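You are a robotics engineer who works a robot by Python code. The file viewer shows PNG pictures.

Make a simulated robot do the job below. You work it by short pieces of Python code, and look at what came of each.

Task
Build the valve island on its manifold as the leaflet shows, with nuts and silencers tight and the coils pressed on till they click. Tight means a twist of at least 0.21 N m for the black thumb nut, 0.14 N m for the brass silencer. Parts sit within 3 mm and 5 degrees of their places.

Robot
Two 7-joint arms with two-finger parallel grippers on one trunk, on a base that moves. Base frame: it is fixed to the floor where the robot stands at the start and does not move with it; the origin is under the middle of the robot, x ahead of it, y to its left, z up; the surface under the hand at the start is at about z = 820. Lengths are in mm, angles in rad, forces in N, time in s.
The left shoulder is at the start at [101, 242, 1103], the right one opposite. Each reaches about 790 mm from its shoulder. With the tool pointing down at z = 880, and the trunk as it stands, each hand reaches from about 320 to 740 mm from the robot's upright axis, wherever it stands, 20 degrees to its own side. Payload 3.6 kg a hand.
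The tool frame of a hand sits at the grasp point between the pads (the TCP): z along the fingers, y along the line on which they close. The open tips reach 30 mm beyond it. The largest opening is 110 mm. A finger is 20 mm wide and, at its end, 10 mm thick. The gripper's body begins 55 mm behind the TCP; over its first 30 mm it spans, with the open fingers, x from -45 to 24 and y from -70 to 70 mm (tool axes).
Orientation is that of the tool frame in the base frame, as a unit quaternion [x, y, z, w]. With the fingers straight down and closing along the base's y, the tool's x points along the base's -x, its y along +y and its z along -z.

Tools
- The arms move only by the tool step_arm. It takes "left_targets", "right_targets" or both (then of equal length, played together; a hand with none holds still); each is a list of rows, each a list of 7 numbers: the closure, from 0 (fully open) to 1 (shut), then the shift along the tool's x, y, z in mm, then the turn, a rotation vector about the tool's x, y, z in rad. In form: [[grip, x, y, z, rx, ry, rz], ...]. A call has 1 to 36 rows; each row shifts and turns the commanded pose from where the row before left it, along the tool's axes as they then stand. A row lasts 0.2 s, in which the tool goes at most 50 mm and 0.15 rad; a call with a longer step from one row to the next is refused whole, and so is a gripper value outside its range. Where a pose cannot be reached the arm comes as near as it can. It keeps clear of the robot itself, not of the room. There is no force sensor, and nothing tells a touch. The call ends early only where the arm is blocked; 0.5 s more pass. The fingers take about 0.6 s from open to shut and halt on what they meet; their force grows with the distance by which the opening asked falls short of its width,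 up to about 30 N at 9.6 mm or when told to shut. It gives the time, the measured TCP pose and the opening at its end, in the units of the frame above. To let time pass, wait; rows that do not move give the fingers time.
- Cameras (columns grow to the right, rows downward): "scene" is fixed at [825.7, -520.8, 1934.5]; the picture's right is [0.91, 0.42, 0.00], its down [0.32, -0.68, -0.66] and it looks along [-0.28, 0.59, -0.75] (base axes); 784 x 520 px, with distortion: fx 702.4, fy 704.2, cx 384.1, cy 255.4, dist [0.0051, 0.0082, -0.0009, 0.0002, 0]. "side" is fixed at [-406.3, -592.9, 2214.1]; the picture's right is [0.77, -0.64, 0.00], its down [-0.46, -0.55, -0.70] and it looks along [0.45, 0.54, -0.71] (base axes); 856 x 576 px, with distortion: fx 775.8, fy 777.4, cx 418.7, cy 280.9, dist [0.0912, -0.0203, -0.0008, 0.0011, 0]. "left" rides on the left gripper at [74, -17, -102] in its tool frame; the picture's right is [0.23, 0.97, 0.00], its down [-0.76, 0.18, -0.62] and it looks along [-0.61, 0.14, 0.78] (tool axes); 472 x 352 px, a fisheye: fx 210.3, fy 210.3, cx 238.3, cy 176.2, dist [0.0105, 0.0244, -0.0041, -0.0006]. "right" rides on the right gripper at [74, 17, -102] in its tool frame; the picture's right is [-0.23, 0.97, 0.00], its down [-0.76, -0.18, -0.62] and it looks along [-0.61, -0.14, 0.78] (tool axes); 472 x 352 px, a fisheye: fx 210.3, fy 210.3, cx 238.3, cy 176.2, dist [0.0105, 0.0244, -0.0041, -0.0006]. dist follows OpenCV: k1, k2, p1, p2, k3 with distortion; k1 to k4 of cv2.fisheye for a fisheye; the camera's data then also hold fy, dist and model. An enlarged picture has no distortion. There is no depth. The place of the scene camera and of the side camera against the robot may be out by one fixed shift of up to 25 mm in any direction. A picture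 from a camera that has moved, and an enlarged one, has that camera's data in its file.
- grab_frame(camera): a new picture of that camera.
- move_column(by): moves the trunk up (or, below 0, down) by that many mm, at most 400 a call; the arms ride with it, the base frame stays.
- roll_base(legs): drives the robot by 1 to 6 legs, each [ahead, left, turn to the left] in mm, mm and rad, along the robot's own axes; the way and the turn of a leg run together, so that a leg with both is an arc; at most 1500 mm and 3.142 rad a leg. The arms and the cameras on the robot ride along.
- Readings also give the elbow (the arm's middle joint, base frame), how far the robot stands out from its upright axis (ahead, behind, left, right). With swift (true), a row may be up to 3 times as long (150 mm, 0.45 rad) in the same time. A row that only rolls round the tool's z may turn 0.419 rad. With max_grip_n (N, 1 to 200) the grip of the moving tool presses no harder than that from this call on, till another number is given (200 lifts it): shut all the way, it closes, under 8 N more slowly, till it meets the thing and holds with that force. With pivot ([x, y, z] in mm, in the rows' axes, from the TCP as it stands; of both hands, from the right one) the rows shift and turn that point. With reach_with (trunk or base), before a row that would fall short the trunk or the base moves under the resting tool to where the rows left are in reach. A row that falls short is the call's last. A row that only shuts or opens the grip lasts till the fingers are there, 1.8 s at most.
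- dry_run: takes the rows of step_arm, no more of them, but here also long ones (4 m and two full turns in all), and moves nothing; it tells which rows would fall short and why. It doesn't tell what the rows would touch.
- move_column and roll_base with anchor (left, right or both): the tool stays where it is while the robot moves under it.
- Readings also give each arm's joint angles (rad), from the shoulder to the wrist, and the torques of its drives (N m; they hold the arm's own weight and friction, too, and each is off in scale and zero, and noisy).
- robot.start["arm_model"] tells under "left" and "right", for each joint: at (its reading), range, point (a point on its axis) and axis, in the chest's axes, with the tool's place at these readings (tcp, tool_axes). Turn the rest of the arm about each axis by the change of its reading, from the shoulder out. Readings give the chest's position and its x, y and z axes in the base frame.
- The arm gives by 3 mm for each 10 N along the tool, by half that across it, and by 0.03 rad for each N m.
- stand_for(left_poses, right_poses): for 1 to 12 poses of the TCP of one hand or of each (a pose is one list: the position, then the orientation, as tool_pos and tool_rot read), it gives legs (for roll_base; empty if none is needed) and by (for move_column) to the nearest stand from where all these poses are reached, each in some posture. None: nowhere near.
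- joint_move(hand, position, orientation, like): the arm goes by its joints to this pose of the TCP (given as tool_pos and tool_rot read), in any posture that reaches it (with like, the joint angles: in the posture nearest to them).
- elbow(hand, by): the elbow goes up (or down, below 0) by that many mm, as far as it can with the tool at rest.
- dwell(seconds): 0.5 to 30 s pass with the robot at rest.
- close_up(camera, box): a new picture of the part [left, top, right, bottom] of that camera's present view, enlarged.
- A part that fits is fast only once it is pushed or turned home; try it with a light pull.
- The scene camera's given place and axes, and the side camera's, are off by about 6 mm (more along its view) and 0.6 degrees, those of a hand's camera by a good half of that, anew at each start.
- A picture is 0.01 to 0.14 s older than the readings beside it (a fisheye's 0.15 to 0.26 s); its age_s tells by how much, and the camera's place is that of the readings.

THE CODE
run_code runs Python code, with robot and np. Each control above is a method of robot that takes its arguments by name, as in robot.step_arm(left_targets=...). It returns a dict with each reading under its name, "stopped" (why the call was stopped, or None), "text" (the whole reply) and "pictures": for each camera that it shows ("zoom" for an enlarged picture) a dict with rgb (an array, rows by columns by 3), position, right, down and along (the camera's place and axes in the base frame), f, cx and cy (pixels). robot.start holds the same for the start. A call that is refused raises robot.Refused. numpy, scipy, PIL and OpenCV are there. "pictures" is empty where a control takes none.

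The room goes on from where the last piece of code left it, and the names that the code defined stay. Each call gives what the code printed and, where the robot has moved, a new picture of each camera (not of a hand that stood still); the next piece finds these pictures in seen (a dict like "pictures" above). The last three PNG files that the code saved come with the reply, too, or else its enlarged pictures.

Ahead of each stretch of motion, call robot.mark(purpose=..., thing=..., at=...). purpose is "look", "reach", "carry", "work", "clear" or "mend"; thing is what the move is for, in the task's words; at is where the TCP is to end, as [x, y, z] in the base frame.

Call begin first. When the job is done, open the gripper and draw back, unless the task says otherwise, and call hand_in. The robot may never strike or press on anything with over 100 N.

Request:
begin()

```text
The code runs in /workdir/runs/start0.
time: 0.0
left_tool_pos: [324.9, 453.4, 1114.6]
left_tool_rot: [0.0, 1.0, 0.002, 0.002]
left_grip_width: 110.2
left_joint angles: [0.707, 2.271, -0.257, 2.028, 2.861, -1.894, 0.799]
left_joint torques: [2.65, 9.79, 5.93, -3.5, -0.02, 0.0, -0.01]
left_elbow: [34.6, 485.6, 1288.8]
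right_tool_pos: [410.1, 38.0, 1137.3]
right_tool_rot: [0.0, 1.0, 0.0, -0.001]
right_grip_width: 110.0
right_joint angles: [2.435, 0.099, -1.576, 1.532, -1.613, 2.021, -2.356]
right_joint torques: [12.04, 3.77, 6.07, -4.0, -0.06, 0.03, -0.02]
right_elbow: [355.7, -244.1, 1291.0]
trunk travel left (down, up): [-221.0, 543.0]
robot x, y, heading: [-3.0, 2.9, 0.0]
stands out: [469.0, 271.0, 557.0, 307.0]
chest position: [82.6, -0.0, 1106.7]
chest axes: [[0.9736, 0.0, -0.2282], [0.0, 1.0, -0.0002], [0.2282, 0.0002, 0.9736]]
at 0 s; pictures: scene, right, left, side
```

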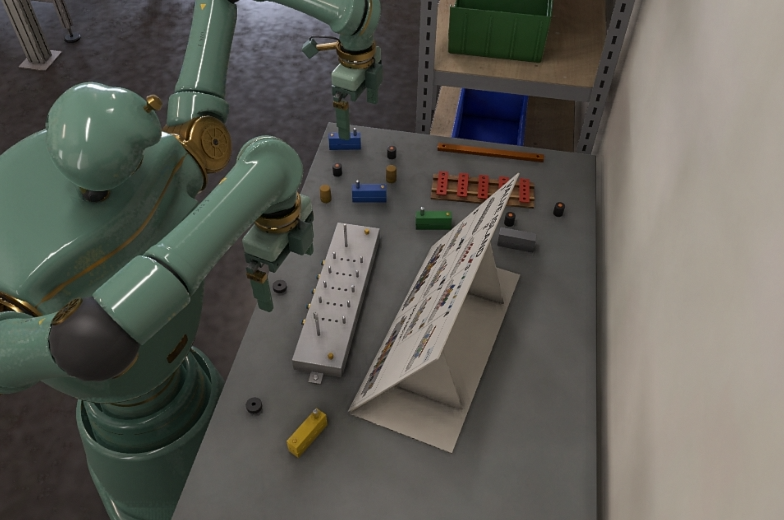

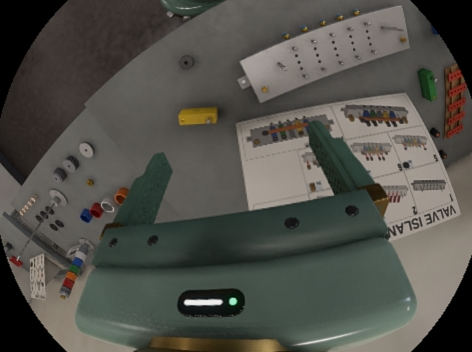

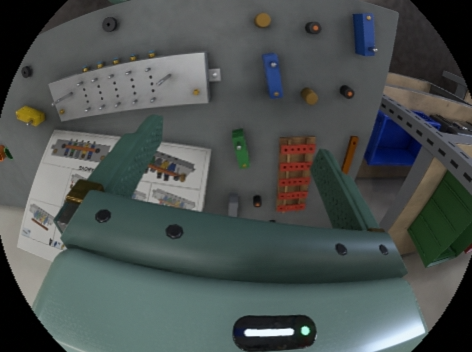

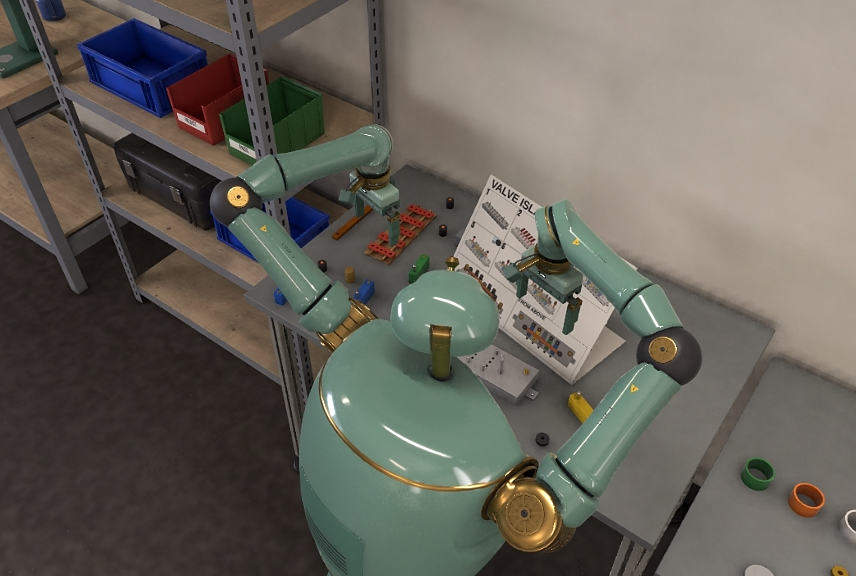

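```python
from PIL import Image
print(robot.start.keys())
print(robot.start['arm_model'])
def sv(r,name,key='zoom'):
    Image.fromarray(np.asarray(r['pictures'][key]['rgb']).astype(np.uint8)).save(name)
r1=robot.close_up(camera='side',box=[440,165,630,395]); sv(r1,'a.png')
r2=robot.close_up(camera='right',box=[230,80,470,250]); sv(r2,'b.png')
r3=robot.close_up(camera='left',box=[10,115,220,270]); sv(r3,'c.png')
print({k:(v if k!='rgb' else v.shape) for k,v in r1['pictures']['zoom'].items()})
print({k:(v if k!='rgb' else v.shape) for k,v in r2['pictures']['zoom'].items()})
```

```text
dict_keys(['stopped', 'text', 'time', 'left_tool_pos', 'left_tool_rot', 'left_grip_width', 'left_joint angles', 'left_joint torques', 'left_elbow', 'right_tool_pos', 'right_tool_rot', 'right_grip_width', 'right_joint angles', 'right_joint torques', 'right_elbow', 'trunk travel left (down, up)', 'robot x, y, heading', 'stands out', 'chest position', 'chest axes', 'pictures', 'arm_model'])
{'left': {'at': [0.70738, 2.2705, -0.25744, 2.02877, 2.8599, -1.89351, 0.79919], 'range': [[-1.15192, 2.96706], [-0.40143, 2.56563], [-2.56563, 2.56563], [0.03491, 2.51327], [-2.86234, 2.86234], [-2.86234, 2.86234], [-3.00197, 3.00197]], 'point': [[19.4, 173.4, 0.2], [19.4, 241.5, 0.2], [-19.8, 313.1, 46.0], [-86.2, 484.9, 166.9], [2.3, 489.4, 205.8], [189.8, 452.0, 247.8], [202.6, 452.1, 194.3]], 'axis': [[0.0, -1.0, -0.0002], [0.7597, -0.0001, 0.6503], [0.4188, -0.7649, -0.4894], [0.2876, 0.623, -0.7275], [-0.9577, 0.1912, -0.215], [-0.7195, -0.6051, 0.3408], [-0.2319, -0.0031, 0.9727]], 'slides': [False, False, False, False, False, False, False], 'tcp': [233.9, 452.5, 63.0], 'tool_axes': [[-0.9728, 0.0003, -0.2319], [-0.0004, 1.0, 0.003], [0.2319, 0.0031, -0.9727]]}, 'right': {'at': [2.43543, 0.09879, -1.57638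, 1.5331, -1.61216, 2.02039, -2.35619], 'range': [[-1.15192, 2.96706], [-0.40143, 2.56563], [-2.56563, 2.56563], [0.03491, 2.51327], [-2.86234, 2.86234], [-2.86234, 2.86234], [-3.00197, 3.00197]], 'point': [[19.4, -173.9, 0.1], [19.4, -241.9, 0.1], [79.8, -251.2, 71.0], [222.8, -243.7, 238.5], [250.0, -156.4, 269.7], [268.2, 37.6, 289.4], [280.7, 37.6, 235.8]], 'axis': [[0.0, -1.0, -0.0002], [0.7611, 0.0002, -0.6486], [0.6454, -0.0988, 0.7574], [-0.7608, 0.0053, 0.649], [0.0925, 0.9907, 0.1002], [-0.4823, 0.6132, -0.6256], [0.2272, 0.0009, -0.9739]], 'slides': [False, False, False, False, False, False, False], 'tcp': [311.3, 37.8, 104.3], 'tool_axes': [[-0.9739, 0.0008, -0.2272], [0.0006, 1.0, 0.001], [0.2272, 0.0009, -0.9739]]}}
{'position': array([-406.3, -592.9, 2214.1]), 'right': array([ 0.768 , -0.6405,  0.    ]), 'down': array([-0.4574, -0.5484, -0.7   ]), 'along': array([ 0.4483,  0.5376, -0.7141]), 'f': 1948.0, 'cx': 138.0, 'cy': 289.5, 'age_s': 0.058, 'rgb': (575, 856, 3)}
{'position': array([ 333.8,   54.5, 1239.6]), 'right': array([0.2282, 0.9737, 0.0026]), 'down': array([ 0.7614, -0.1801,  0.6228]), 'along': array([ 0.6068, -0.1401, -0.7824]), 'f': 171.2, 'cx': 104.7, 'cy': 367.0, 'age_s': 0.169, 'rgb': (472, 472, 3)}
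at 0 s; pictures: a.png, b.png, c.png
```

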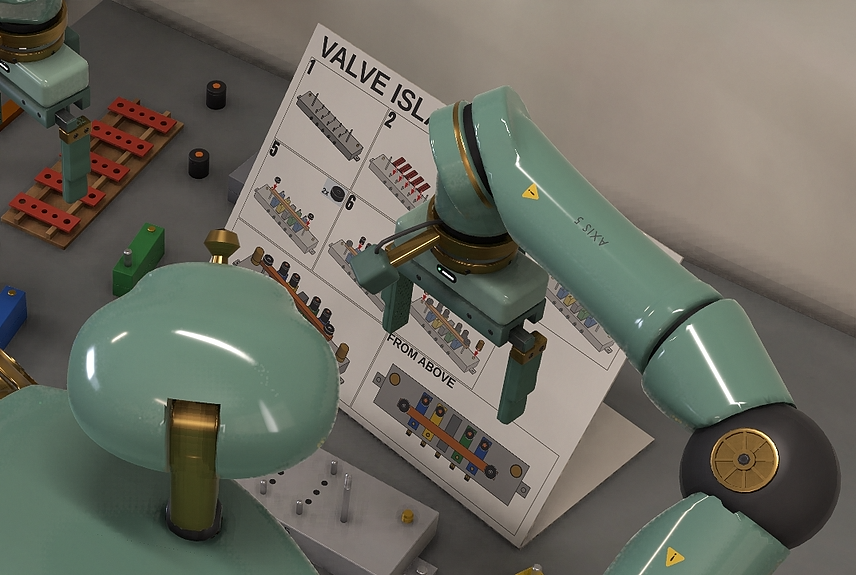

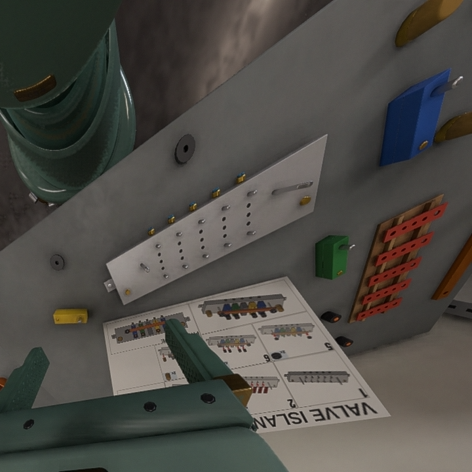

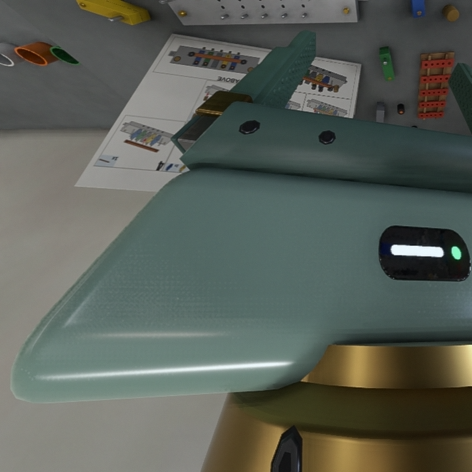

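```python
def zoom(cam,box,name=None,rot=0,up=1):
    r=robot.close_up(camera=cam,box=box); p=r['pictures']['zoom']
    if name:
        im=Image.fromarray(np.asarray(p['rgb']).astype(np.uint8))
        if rot: im=im.rotate(rot,expand=True)
        if up!=1: im=im.resize((int(im.width*up),int(im.height*up)),Image.LANCZOS)
        im.save(name)
    return p
zoom('side',[500,295,600,380],'a.png')
zoom('side',[455,170,555,265],'b.png')
zoom('right',[335,95,425,135],'c.png',180,2)
```

```text
at 0 s; pictures: a.png, b.png, c.png
```

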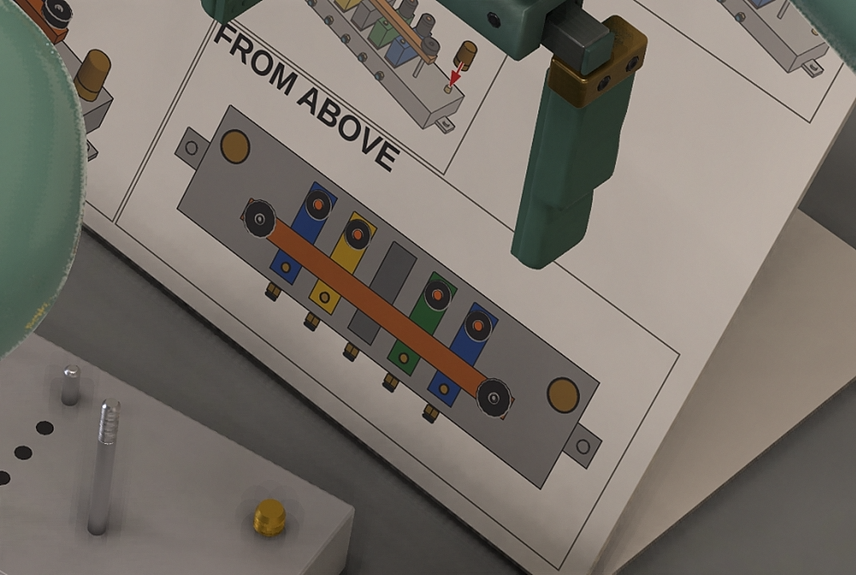

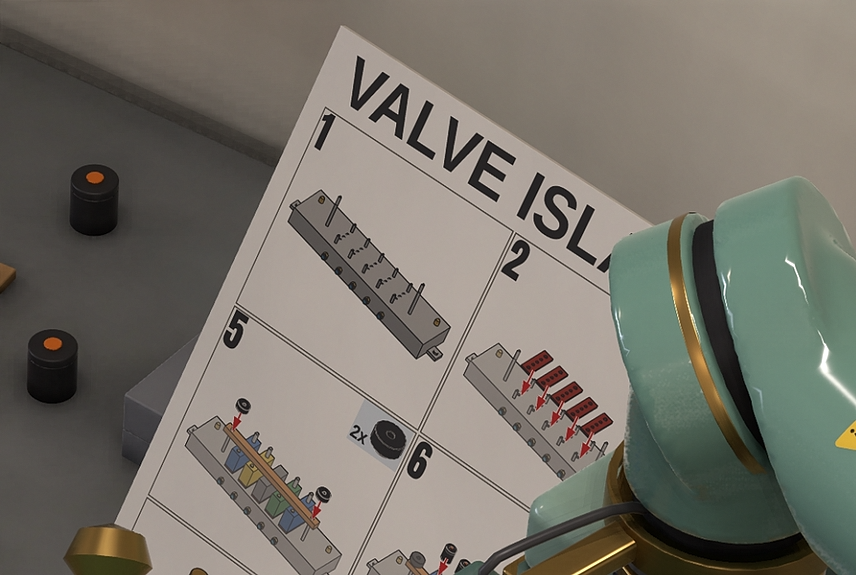

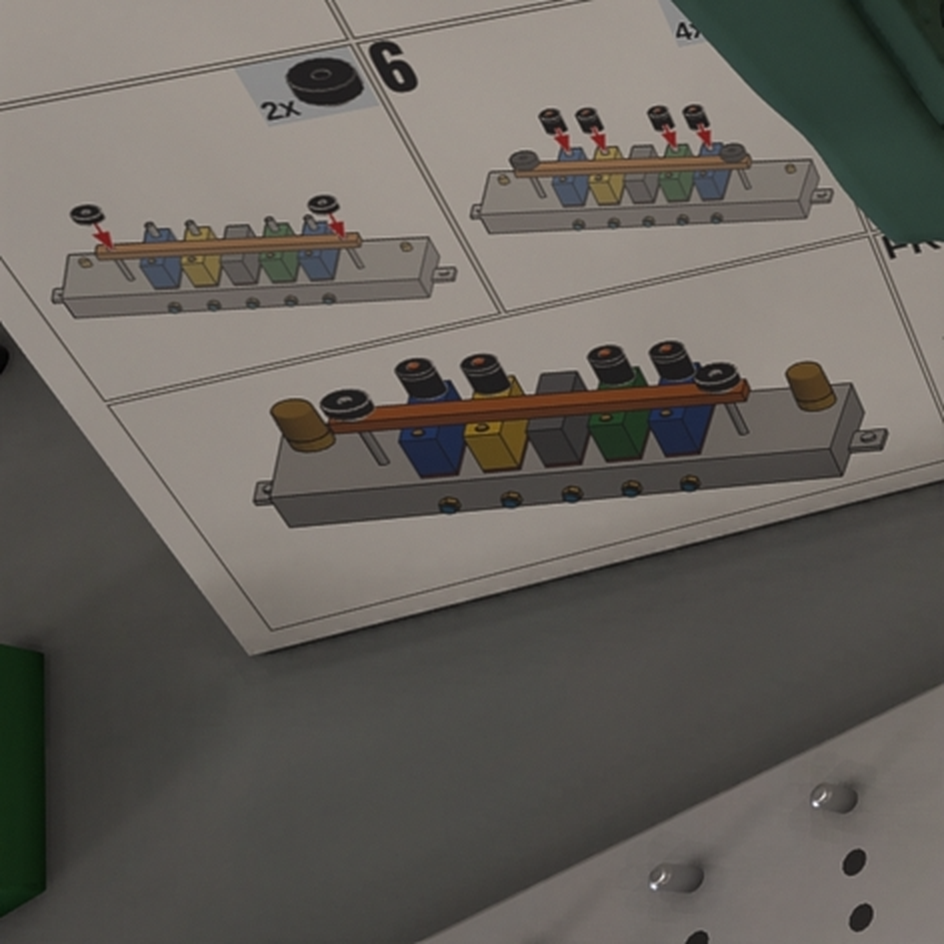

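```python
zoom('right',[370,165,450,215],'a.png',180,2)
zoom('right',[285,135,365,185],'b.png',180,2)
zoom('left',[20,160,100,250],'c.png',180,2)
```

```text
at 0 s; pictures: a.png, b.png, c.png
```

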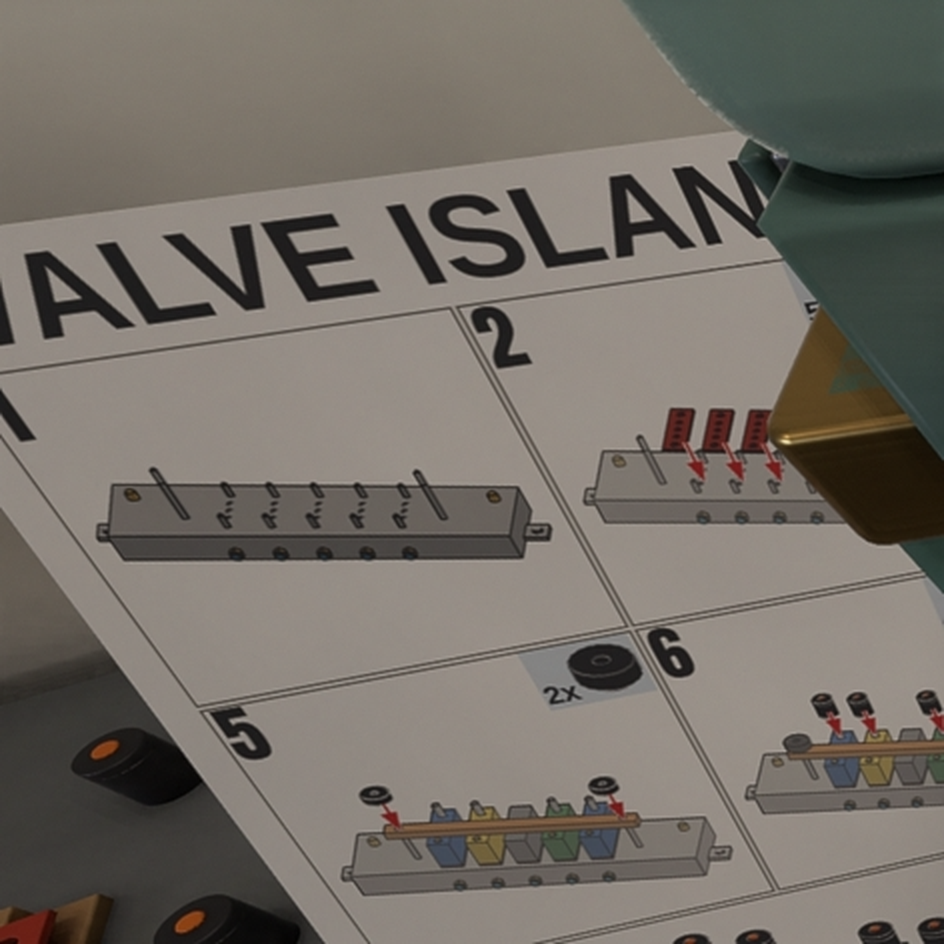

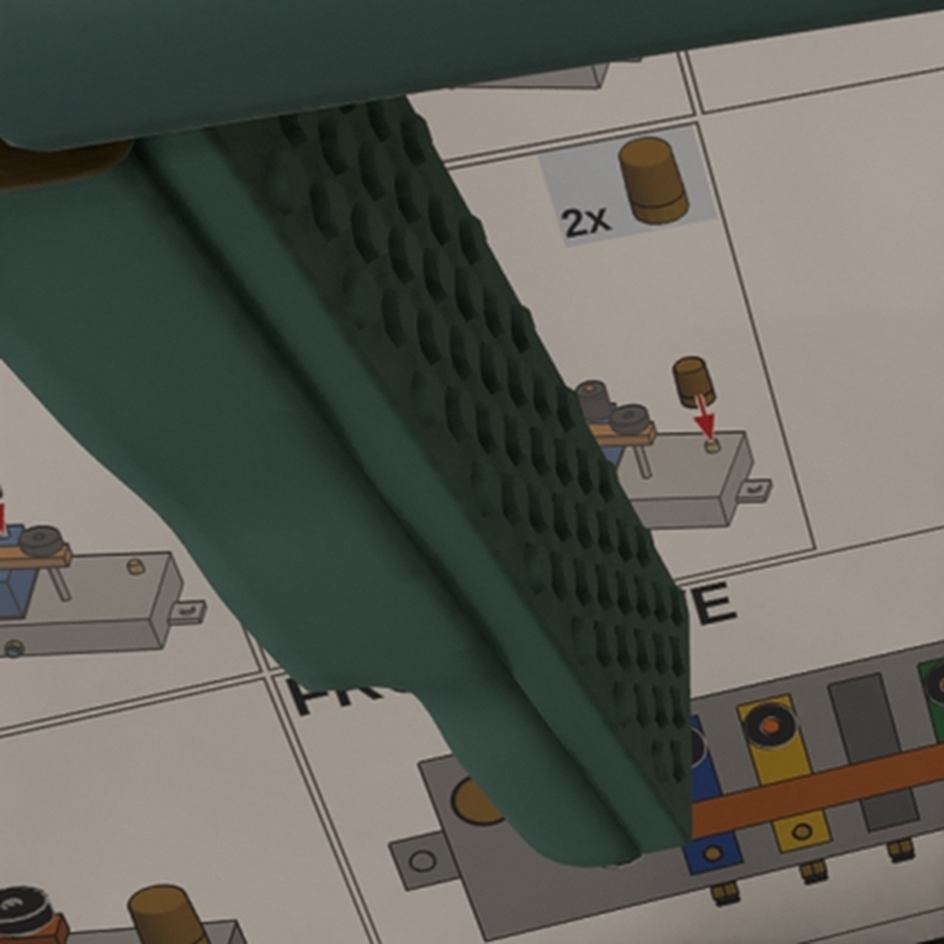

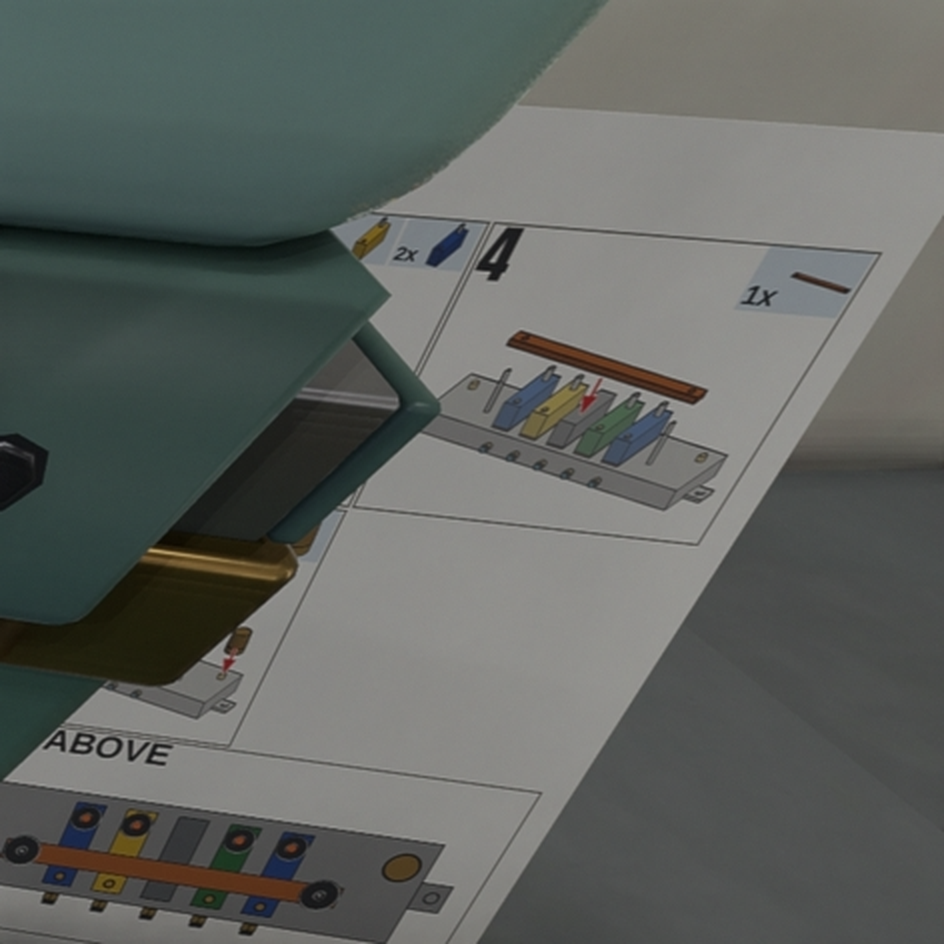

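```python
zoom('scene',[280,210,410,390],'a.png')
zoom('scene',[310,120,450,215],'b.png')
zoom('scene',[410,135,580,255],'c.png')
```

```text
at 0 s; pictures: a.png, b.png, c.png
```

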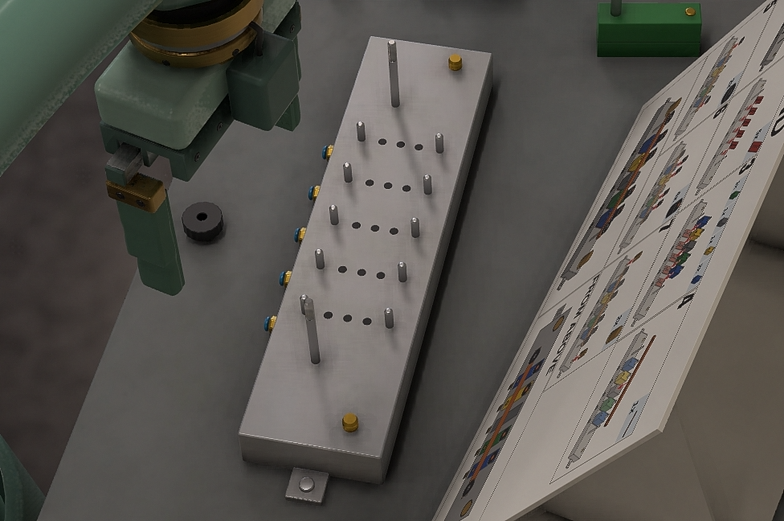

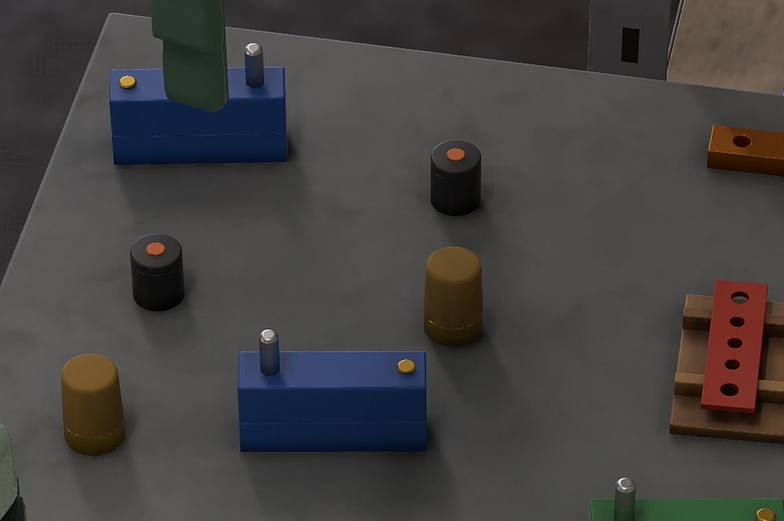

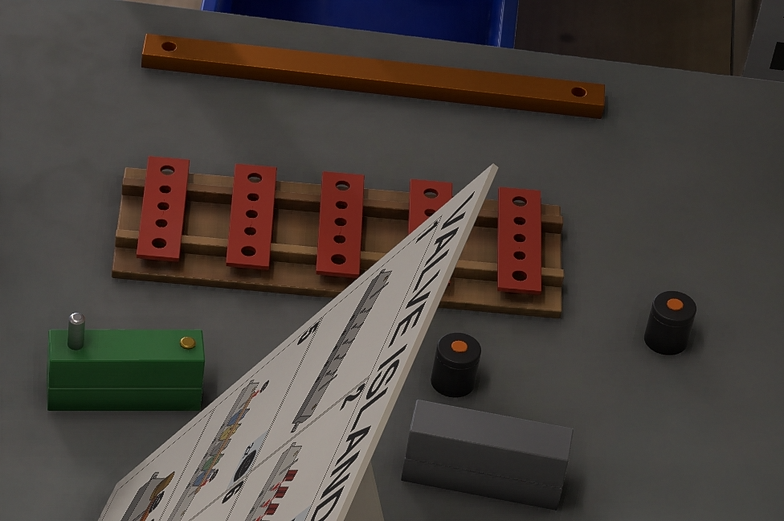

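```python
import cv2
from scipy.spatial.transform import Rotation as Rot
from scipy.optimize import least_squares
def ray(p,u,v):
    d=np.array(p['right'])*(u-p['cx'])/p['f']+np.array(p['down'])*(v-p['cy'])/p['f']+np.array(p['along'])
    return np.array(p['position'],float),d/np.linalg.norm(d)
def onz(p,u,v,z):
    o,d=ray(p,u,v); return o+d*(z-o[2])/d[2]
def proj(p,X):
    X=np.asarray(X,float)-np.array(p['position'])
    z=X@np.array(p['along'])
    return np.stack([p['cx']+p['f']*(X@np.array(p['right']))/z,p['cy']+p['f']*(X@np.array(p['down']))/z],-1)
def tri(rays):
    A=np.zeros((3,3));b=np.zeros(3)
    for o,d in rays:
        M=np.eye(3)-np.outer(d,d);A+=M;b+=M@o
    X=np.linalg.solve(A,b)
    return X,[np.linalg.norm(np.cross(X-o,d)) for o,d in rays]
pl=zoom('scene',[400,230,490,370],'a.png')
pl2=zoom('scene',[410,250,470,320],'b.png')
print({k:(v if k!='rgb' else v.shape) for k,v in pl2.items()})
print({k:(v if k!='rgb' else v.shape) for k,v in robot.start['pictures']['left'].items()})
print({k:(v if k!='rgb' else v.shape) for k,v in robot.start['pictures']['scene'].items()})
```

```text
{'position': array([ 825.7, -520.8, 1934.5]), 'right': array([0.9068, 0.4216, 0.    ]), 'down': array([ 0.3183, -0.6845, -0.6558]), 'along': array([-0.2765,  0.5947, -0.7549]), 'f': 5235.5, 'cx': -24.9, 'cy': 40.3, 'age_s': 0.065, 'rgb': (521, 784, 3)}
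{'position': array([ 251. ,  436. , 1216.3]), 'right': array([-0.2271,  0.9739,  0.0017]), 'down': array([0.7606, 0.1762, 0.6249]), 'along': array([ 0.6082,  0.1432, -0.7808]), 'f': 210.3, 'cx': 238.3, 'cy': 176.2, 'fy': 210.3, 'dist': array([ 0.0105,  0.0244, -0.0041, -0.0006]), 'model': 'fisheye', 'age_s': 0.215, 'rgb': (352, 472, 3)}
{'position': array([ 825.7, -520.8, 1934.5]), 'right': array([0.9068, 0.4216, 0.    ]), 'down': array([ 0.3183, -0.6845, -0.6558]), 'along': array([-0.2765,  0.5947, -0.7549]), 'f': 702.4, 'cx': 384.1, 'cy': 255.4, 'fy': 704.2, 'dist': array([ 0.0051,  0.0082, -0.0009,  0.0002,  0.    ]), 'model': 'radial', 'age_s': 0.065, 'rgb': (520, 784, 3)}
at 0 s; pictures: a.png, b.png
```

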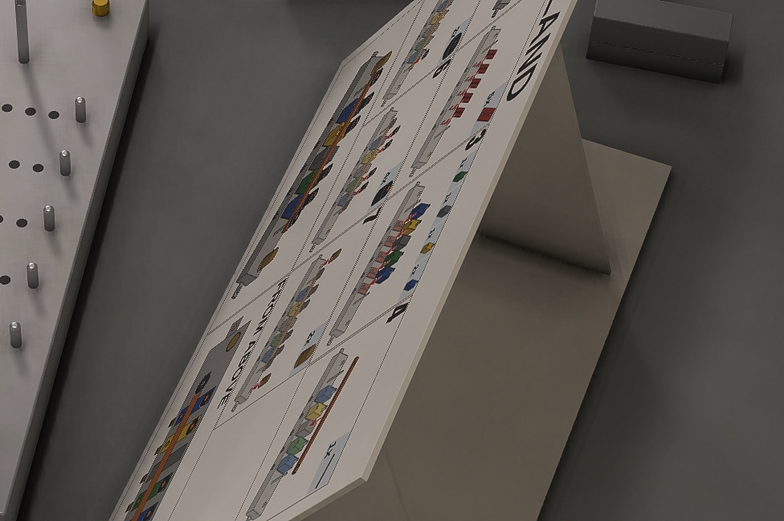

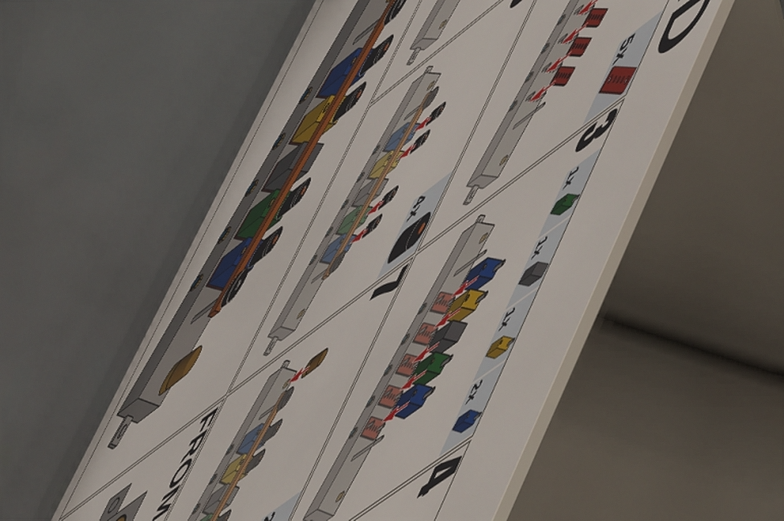

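```python
RAW={k:{kk:vv for kk,vv in v.items() if kk!='rgb'} for k,v in robot.start['pictures'].items()}
def rawproj(c,X):
    X=np.asarray(X,float)-np.array(c['position'])
    x,y,z=X@np.array(c['right']),X@np.array(c['down']),X@np.array(c['along'])
    k=c['dist']
    if c['model']=='fisheye':
        r=np.hypot(x,y);th=np.arctan2(r,z);t2=th*th
        td=th*(1+k[0]*t2+k[1]*t2**2+k[2]*t2**3+k[3]*t2**4)
        return np.stack([c['cx']+c['f']*td*x/r,c['cy']+c['fy']*td*y/r],-1)
    a,b=x/z,y/z;r2=a*a+b*b;s=1+k[0]*r2+k[1]*r2**2+k[4]*r2**3
    return np.stack([c['cx']+c['f']*(a*s+2*k[2]*a*b+k[3]*(r2+2*a*a)),c['cy']+c['fy']*(b*s+k[2]*(r2+2*b*b)+2*k[3]*a*b)],-1)
def save(p,name,up=1,marks=None,gain=1.0):
    im=np.clip(np.asarray(p['rgb']).astype(np.float32)*gain,0,255).astype(np.uint8)
    if up!=1: im=cv2.resize(im,None,fx=up,fy=up,interpolation=cv2.INTER_CUBIC)
    im=np.ascontiguousarray(im)
    if marks is not None:
        for u,v in np.asarray(marks).reshape(-1,2):
            U,V=int(round((u+.5)*up-.5)),int(round((v+.5)*up-.5))
            cv2.drawMarker(im,(U,V),(0,255,0),cv2.MARKER_CROSS,9,1)
    Image.fromarray(im).save(name)
pL=zoom('left',[90,45,220,125]);save(pL,'a.png',2)
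pR=zoom('right',[290,10,400,90]);save(pR,'b.png',2)
pS=zoom('scene',[290,215,390,380]);save(pS,'c.png',1.5)
for p in (pL,pR,pS): print({k:(v if k!='rgb' else v.shape) for k,v in p.items()})
```

```text
{'position': array([ 251. ,  436. , 1216.3]), 'right': array([-0.2271,  0.9739,  0.0017]), 'down': array([0.7606, 0.1762, 0.6249]), 'along': array([ 0.6082,  0.1432, -0.7808]), 'f': 527.5, 'cx': 518.6, 'cy': 531.1, 'age_s': 0.215, 'rgb': (472, 472, 3)}
{'position': array([ 333.8,   54.5, 1239.6]), 'right': array([0.2282, 0.9737, 0.0026]), 'down': array([ 0.7614, -0.1801,  0.6228]), 'along': array([ 0.6068, -0.1401, -0.7824]), 'f': 476.2, 'cx': -126.4, 'cy': 648.7, 'age_s': 0.169, 'rgb': (472, 472, 3)}
{'position': array([ 825.7, -520.8, 1934.5]), 'right': array([0.9068, 0.4216, 0.    ]), 'down': array([ 0.3183, -0.6845, -0.6558]), 'along': array([-0.2765,  0.5947, -0.7549]), 'f': 2221.1, 'cx': 531.4, 'cy': 127.3, 'age_s': 0.065, 'rgb': (521, 784, 3)}
at 0 s; pictures: a.png, b.png, c.png
```

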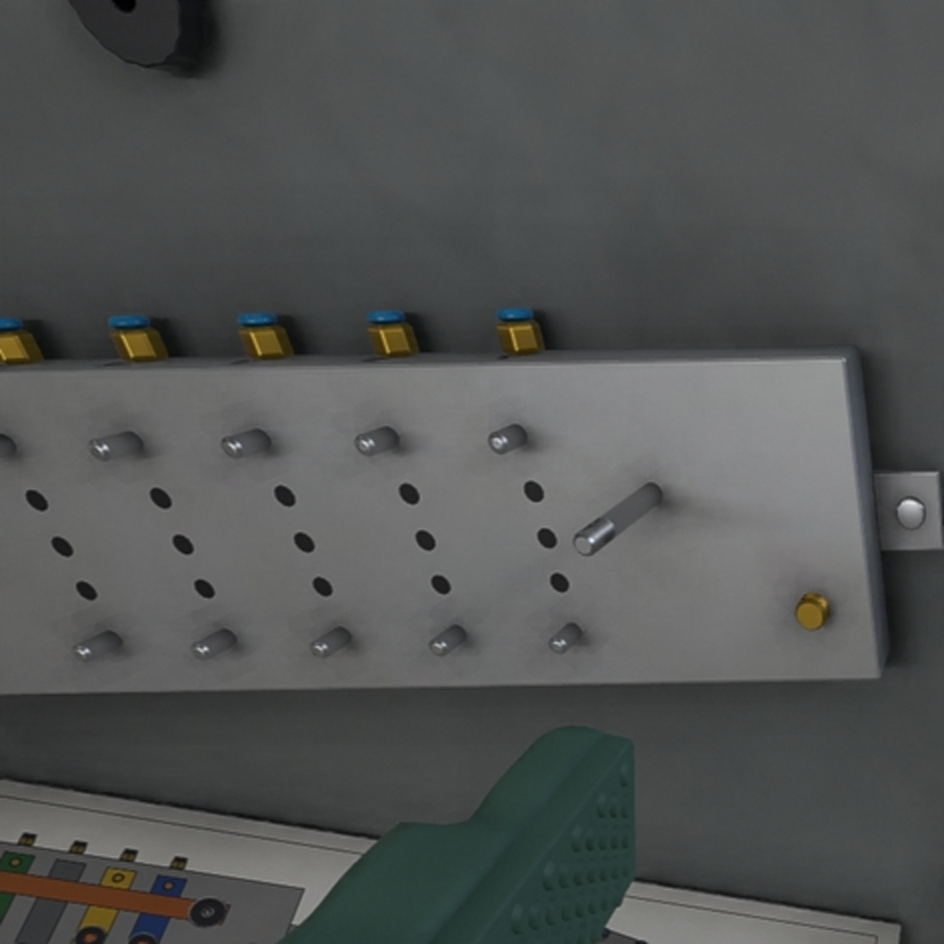

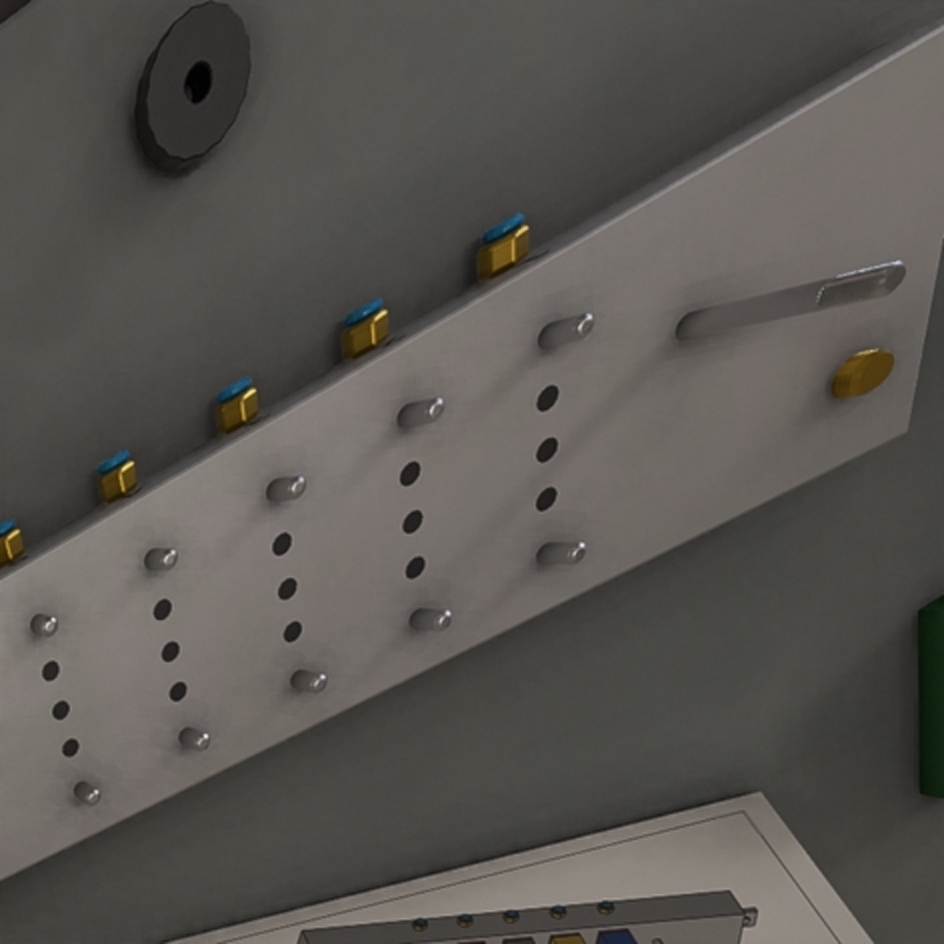

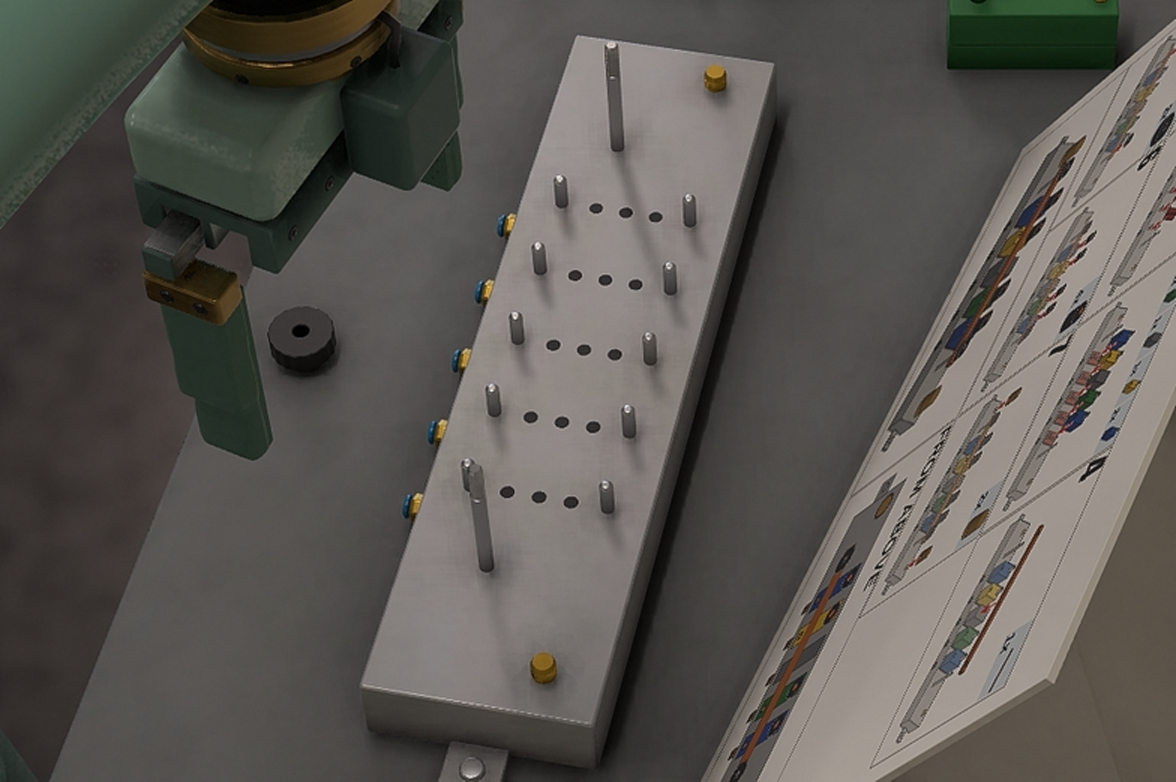

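```python
def gray(p): return np.asarray(p['rgb']).astype(np.float32).mean(2)
def darkc(p,u,v,r=8):
    g=gray(p);u0,v0=int(round(u)),int(round(v))
    s=g[v0-r:v0+r+1,u0-r:u0+r+1]
    bg=np.median(np.r_[s[0],s[-1],s[:,0],s[:,-1]]);lo=np.percentile(s,3)
    w=np.clip((bg-s)/(bg-lo),0,1);w=np.clip((w-0.25)/0.5,0,1)
    n,lab=cv2.connectedComponents((w>0).astype(np.uint8));w=w*(lab==lab[r,r])
    yy,xx=np.mgrid[-r:r+1,-r:r+1]
    return np.array([u0+(w*xx).sum()/w.sum(),v0+(w*yy).sum()/w.sum()])
# station 0 = +y end ; port 0 = near robot
hL=np.array([[[533,491],[546,538],[559,583]],[[409,494],[425,540],[441,584]],[[284,496],[304,542],[323,586]],[[161,498],[183,544],[204,588]],[[37,500],[62,546],[86,590]]])/2
hR=np.array([[[547,398],[546,449],[546,498]],[[410,473],[412,521],[415,567]],[[282,544],[287,588],[292,631]],[[162,609],[170,651],[178,691]],[[50,671],[61,710],[70,747]]])/2
hS=np.array([[[596,208],[626,212],[656,217]],[[575,275],[605,280],[636,284]],[[553,345],[584,350],[614,354]],[[530,417],[562,422],[593,427]],[[507,492],[539,497],[571,502]]])/1.5
hL=np.array([[darkc(pL,*q,9) for q in s] for s in hL]);hR=np.array([[darkc(pR,*q,9) for q in s] for s in hR]);hS=np.array([[darkc(pS,*q,8) for q in s] for s in hS])
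for i in range(5):
    for j in range(3):
        X,e=tri([ray(pL,*hL[i,j]),ray(pR,*hR[i,j])])
        print(i,j,X.round(1),np.round(e,2),onz(pS,*hS[i,j],X[2]).round(1))
```

```text
0 0 [354.3 297.9 845.2] [2.31 2.31] [351.9 292.  845.2]
0 1 [367.2 301.1 845.1] [2.14 2.14] [364.7 295.3 845.1]
0 2 [380.1 304.3 845. ] [1.96 1.96] [377.3 298.5 845. ]
1 0 [363.4 260.2 846.3] [2.16 2.16] [361.4 254.1 846.3]
1 1 [376.2 263.4 846.2] [2. 2.] [374.1 257.3 846.2]
1 2 [389.1 266.6 846.1] [1.82 1.82] [386.8 260.5 846.1]
2 0 [372.4 222.7 847.4] [2.05 2.05] [371.  216.1 847.4]
2 1 [385.2 225.8 847.2] [1.87 1.87] [383.7 219.4 847.2]
2 2 [398.1 229.  847.1] [1.7 1.7] [396.4 222.6 847.1]
3 0 [381.4 185.4 848.4] [1.9 1.9] [380.5 178.3 848.4]
3 1 [394.2 188.5 848.2] [1.74 1.74] [393.2 181.5 848.2]
3 2 [407.  191.7 848.1] [1.55 1.55] [405.8 184.7 848.1]
4 0 [390.3 148.3 849.4] [1.75 1.75] [390.  140.6 849.4]
4 1 [403.1 151.4 849.3] [1.6 1.6] [402.7 143.9 849.3]
4 2 [415.9 154.5 849.1] [1.43 1.43] [415.4 147.1 849.1]
at 0 s; pictures: none, as the robot has not moved
```

```python
pL2=zoom('left',[245,5,385,115]);save(pL2,'a.png',2,gain=1.3)
pL3=zoom('left',[220,120,330,230]);save(pL3,'b.png',2,gain=1.3)
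pD2=zoom('side',[320,180,470,290]);save(pD2,'c.png',1.5,gain=1.2)
```

```text
at 0 s; pictures: a.png, b.png, c.png
```

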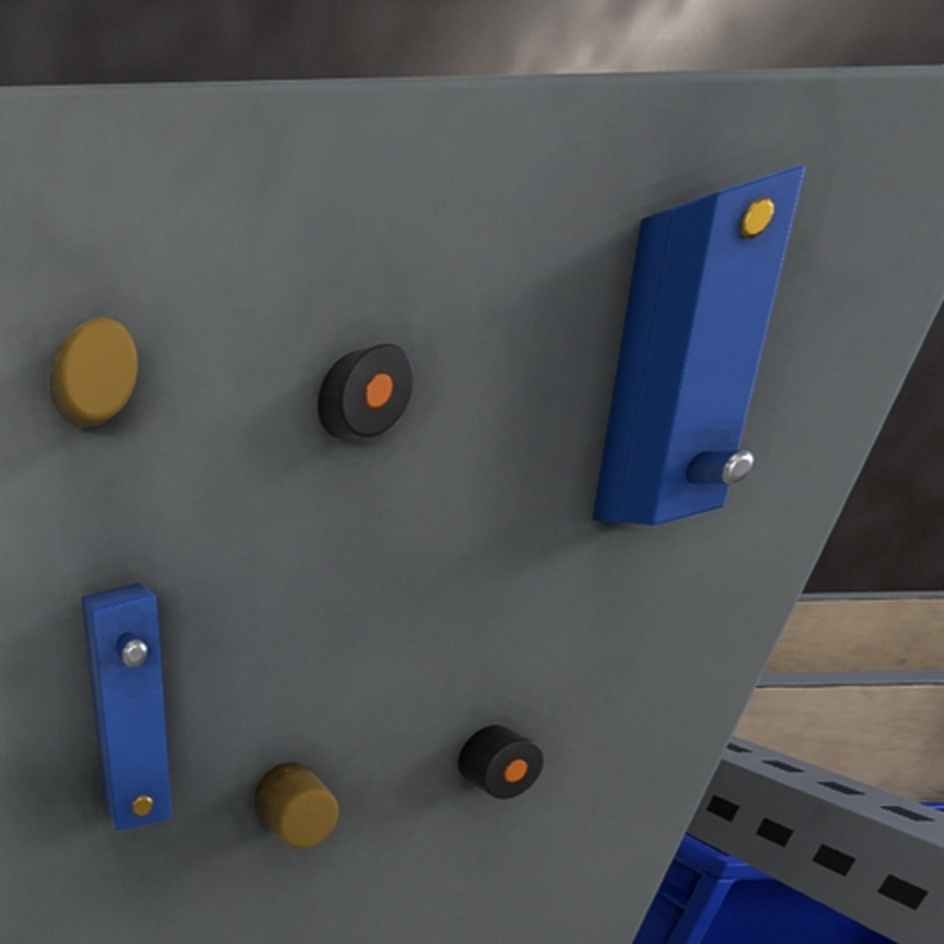

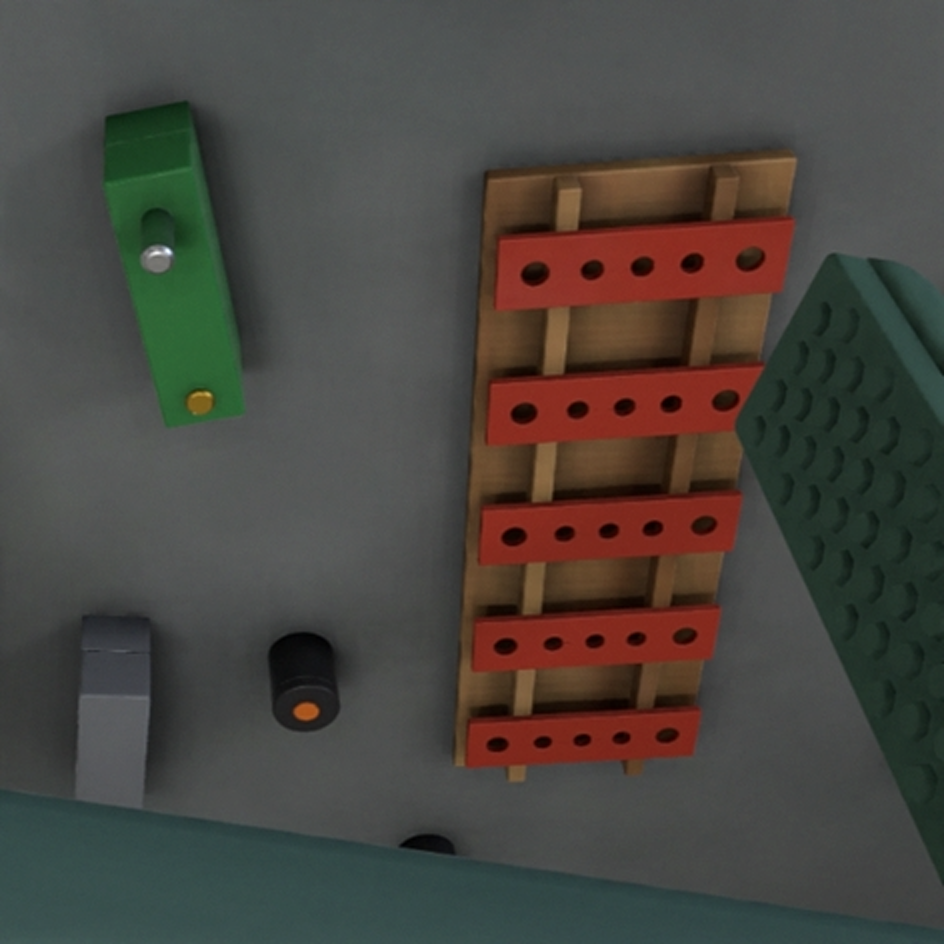

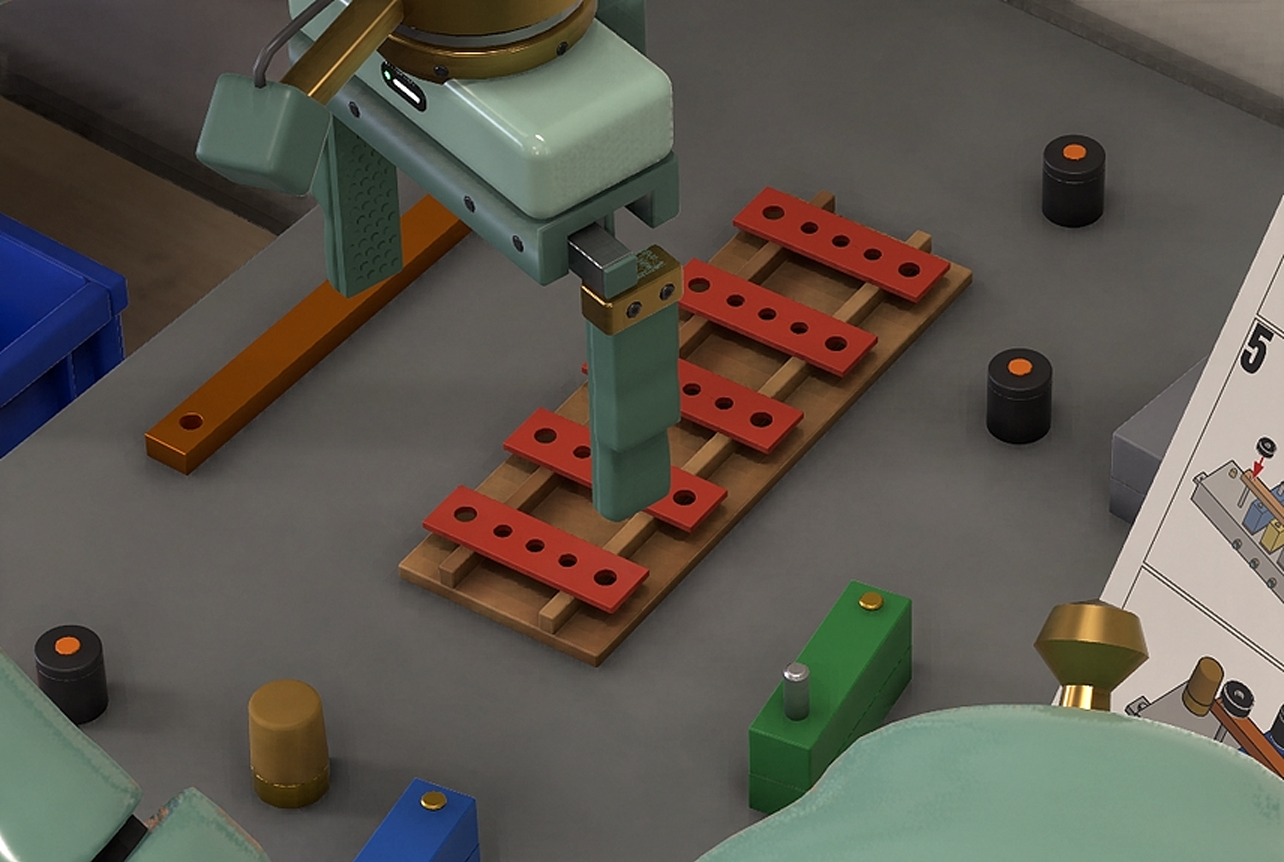

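```python
OBS=[]   # (cam, poseid, meta, name, u, v, sigma_px)
def meta(p): return {k:(np.array(v,float) if k in('position','right','down','along') else v) for k,v in p.items() if k!='rgb'}
def addobs(cam,pid,p,name,uv,s=0.5): OBS.append((cam,pid,meta(p),name,float(uv[0]),float(uv[1]),s))
def blobc(p,u,v,fn,r=12):
    a=np.asarray(p['rgb']).astype(np.float32);u0,v0=int(round(u)),int(round(v))
    x0,y0=max(u0-r,0),max(v0-r,0)
    s=fn(a[y0:v0+r+1,x0:u0+r+1]);cy,cx=v0-y0,u0-x0
    hi=np.median(s[cy-1:cy+2,cx-1:cx+2]);bg=np.median(np.r_[s[0],s[-1],s[:,0],s[:,-1]])
    w=np.clip(((s-bg)/(hi-bg)-0.3)/0.4,0,1)
    n,lab=cv2.connectedComponents((w>0).astype(np.uint8));w=w*(lab==lab[cy,cx])
    yy,xx=np.mgrid[0:s.shape[0],0:s.shape[1]]
    return np.array([x0+(w*xx).sum()/w.sum(),y0+(w*yy).sum()/w.sum()])
orange=lambda a:a[...,0]-a[...,2]
redhole=lambda a:-(a[...,0]-a[...,1])
for i in range(5):
    for j in range(3):
        addobs('left',0,pL,f'P{i}{j}',hL[i,j]);addobs('right',0,pR,f'P{i}{j}',hR[i,j]);addobs('scene',0,pS,f'P{i}{j}',hS[i,j])
pS2=zoom('scene',[310,120,450,215]);pS3=zoom('scene',[410,135,580,255])
# gasket holes: g index 0 nearest robot; hole 0 = -y end
gL=np.array([[[535,273],[592,270],[642,266],[692,263],[750,258]],[[524,412],[577,409],[624,406],[671,404],[726,400]],[[514,536],[564,533],[609,531],[653,528],[704,524]],[[505,646],[553,643],[595,641],[636,638],[685,635]],[[497,744],[542,742],[582,740],[622,738],[667,735]]])/2
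gS={0:[(159,243),(161,223),(163,206),(165,189),(167,170)],1:[(248,251),(250,231),(251,214),(253,197),(254,178)],2:[(338,259),(339,239),(340,222),(341,205),(342,185)],4:[(519,275),(519,255),(519,238),(519,221),(519,201)]}
gD={0:[(605,577),(568,560),(535,545),(502,530),(465,513)],3:[(835,343),(798,328),(767,314),(735,300),None],4:[(909,269),(872,254),(841,241),(809,227),(773,212)]}
mk={'L':[],'S':[],'D':[]}
for i in range(5):
    for j in (1,2,3):
        q=blobc(pL3,*gL[i,j],redhole,9);addobs('left',0,pL3,f'G{i}{j}',q);mk['L'].append(q)
        if i in gS: q=blobc(pS3,*gS[i][j],redhole,8);addobs('scene',0,pS3,f'G{i}{j}',q);mk['S'].append(q)
        if i in gD: q=blobc(pD2,*(np.array(gD[i][j])/1.5),redhole,9);addobs('side',0,pD2,f'G{i}{j}',q);mk['D'].append(q)
for nm,lst in {'C0':[('left',pL2,(379/2,390/2)),('scene',pS2,(155,249))],
               'C1':[('left',pL2,(516/2,770/2)),('scene',pS2,(456,154)),('side',pD2,(67/1.5,645/1.5))],
               'C2':[('left',pL3,(306/2,711/2)),('scene',pS3,(459,346)),('side',pD2,(1019/1.5,367/1.5))],
               'C3':[('scene',pS3,(675,304)),('side',pD2,(1074/1.5,152/1.5))],
               'Bb1':[('left',pL2,(758/2,217/2)),('scene',pS2,(127,81))],
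               'Bb0':[('left',pL2,(142/2,805/2)),('scene',pS2,(406,366)),('side',pD2,(433/1.5,799/1.5))],
               'Bg':[('left',pL3,(200/2,402/2)),('scene',pS3,(187,342)),('side',pD2,(871/1.5,600/1.5))]}.items():
    for cam,p,uv in lst:
        q=blobc(p,*uv,orange,13);addobs(cam,0,p,nm,q,0.5 if nm[0]=='C' else 1.5);print(nm,cam,np.round(uv,1),q.round(1))
pD3=zoom('side',[465,335,595,455]);save(pD3,'a.png',1.5,gain=1.2)
pR2=zoom('right',[165,45,280,135]);save(pR2,'b.png',2,gain=1.2)
pS4=zoom('scene',[235,345,355,465]);save(pS4,'c.png',1.5,gain=1.2)
```

```text
C0 left [189.5 195. ] [189.  194.8]
C0 scene [155 249] [155.1 248.7]
C1 left [258. 385.] [257.4 384.9]
C1 scene [456 154] [455.4 154.2]
C1 side [ 44.7 430. ] [ 44.5 430. ]
C2 left [153.  355.5] [152.7 355.3]
C2 scene [459 346] [458.9 345.9]
C2 side [679.3 244.7] [679.5 244.1]
C3 scene [675 304] [674.5 303.8]
C3 side [716.  101.3] [715.9 100.9]
Bb1 left [379.  108.5] [378.2 108.2]
Bb1 scene [127  81] [127.   81.6]
Bb0 left [ 71.  402.5] [ 70.7 402.3]
Bb0 scene [406 366] [405.9 366.1]
Bb0 side [288.7 532.7] [288.6 533.4]
Bg left [100. 201.] [ 99.6 200.6]
Bg scene [187 342] [187.2 342.2]
Bg side [580.7 400. ] [580.4 400.1]
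at 0 s; pictures: a.png, b.png, c.png
```

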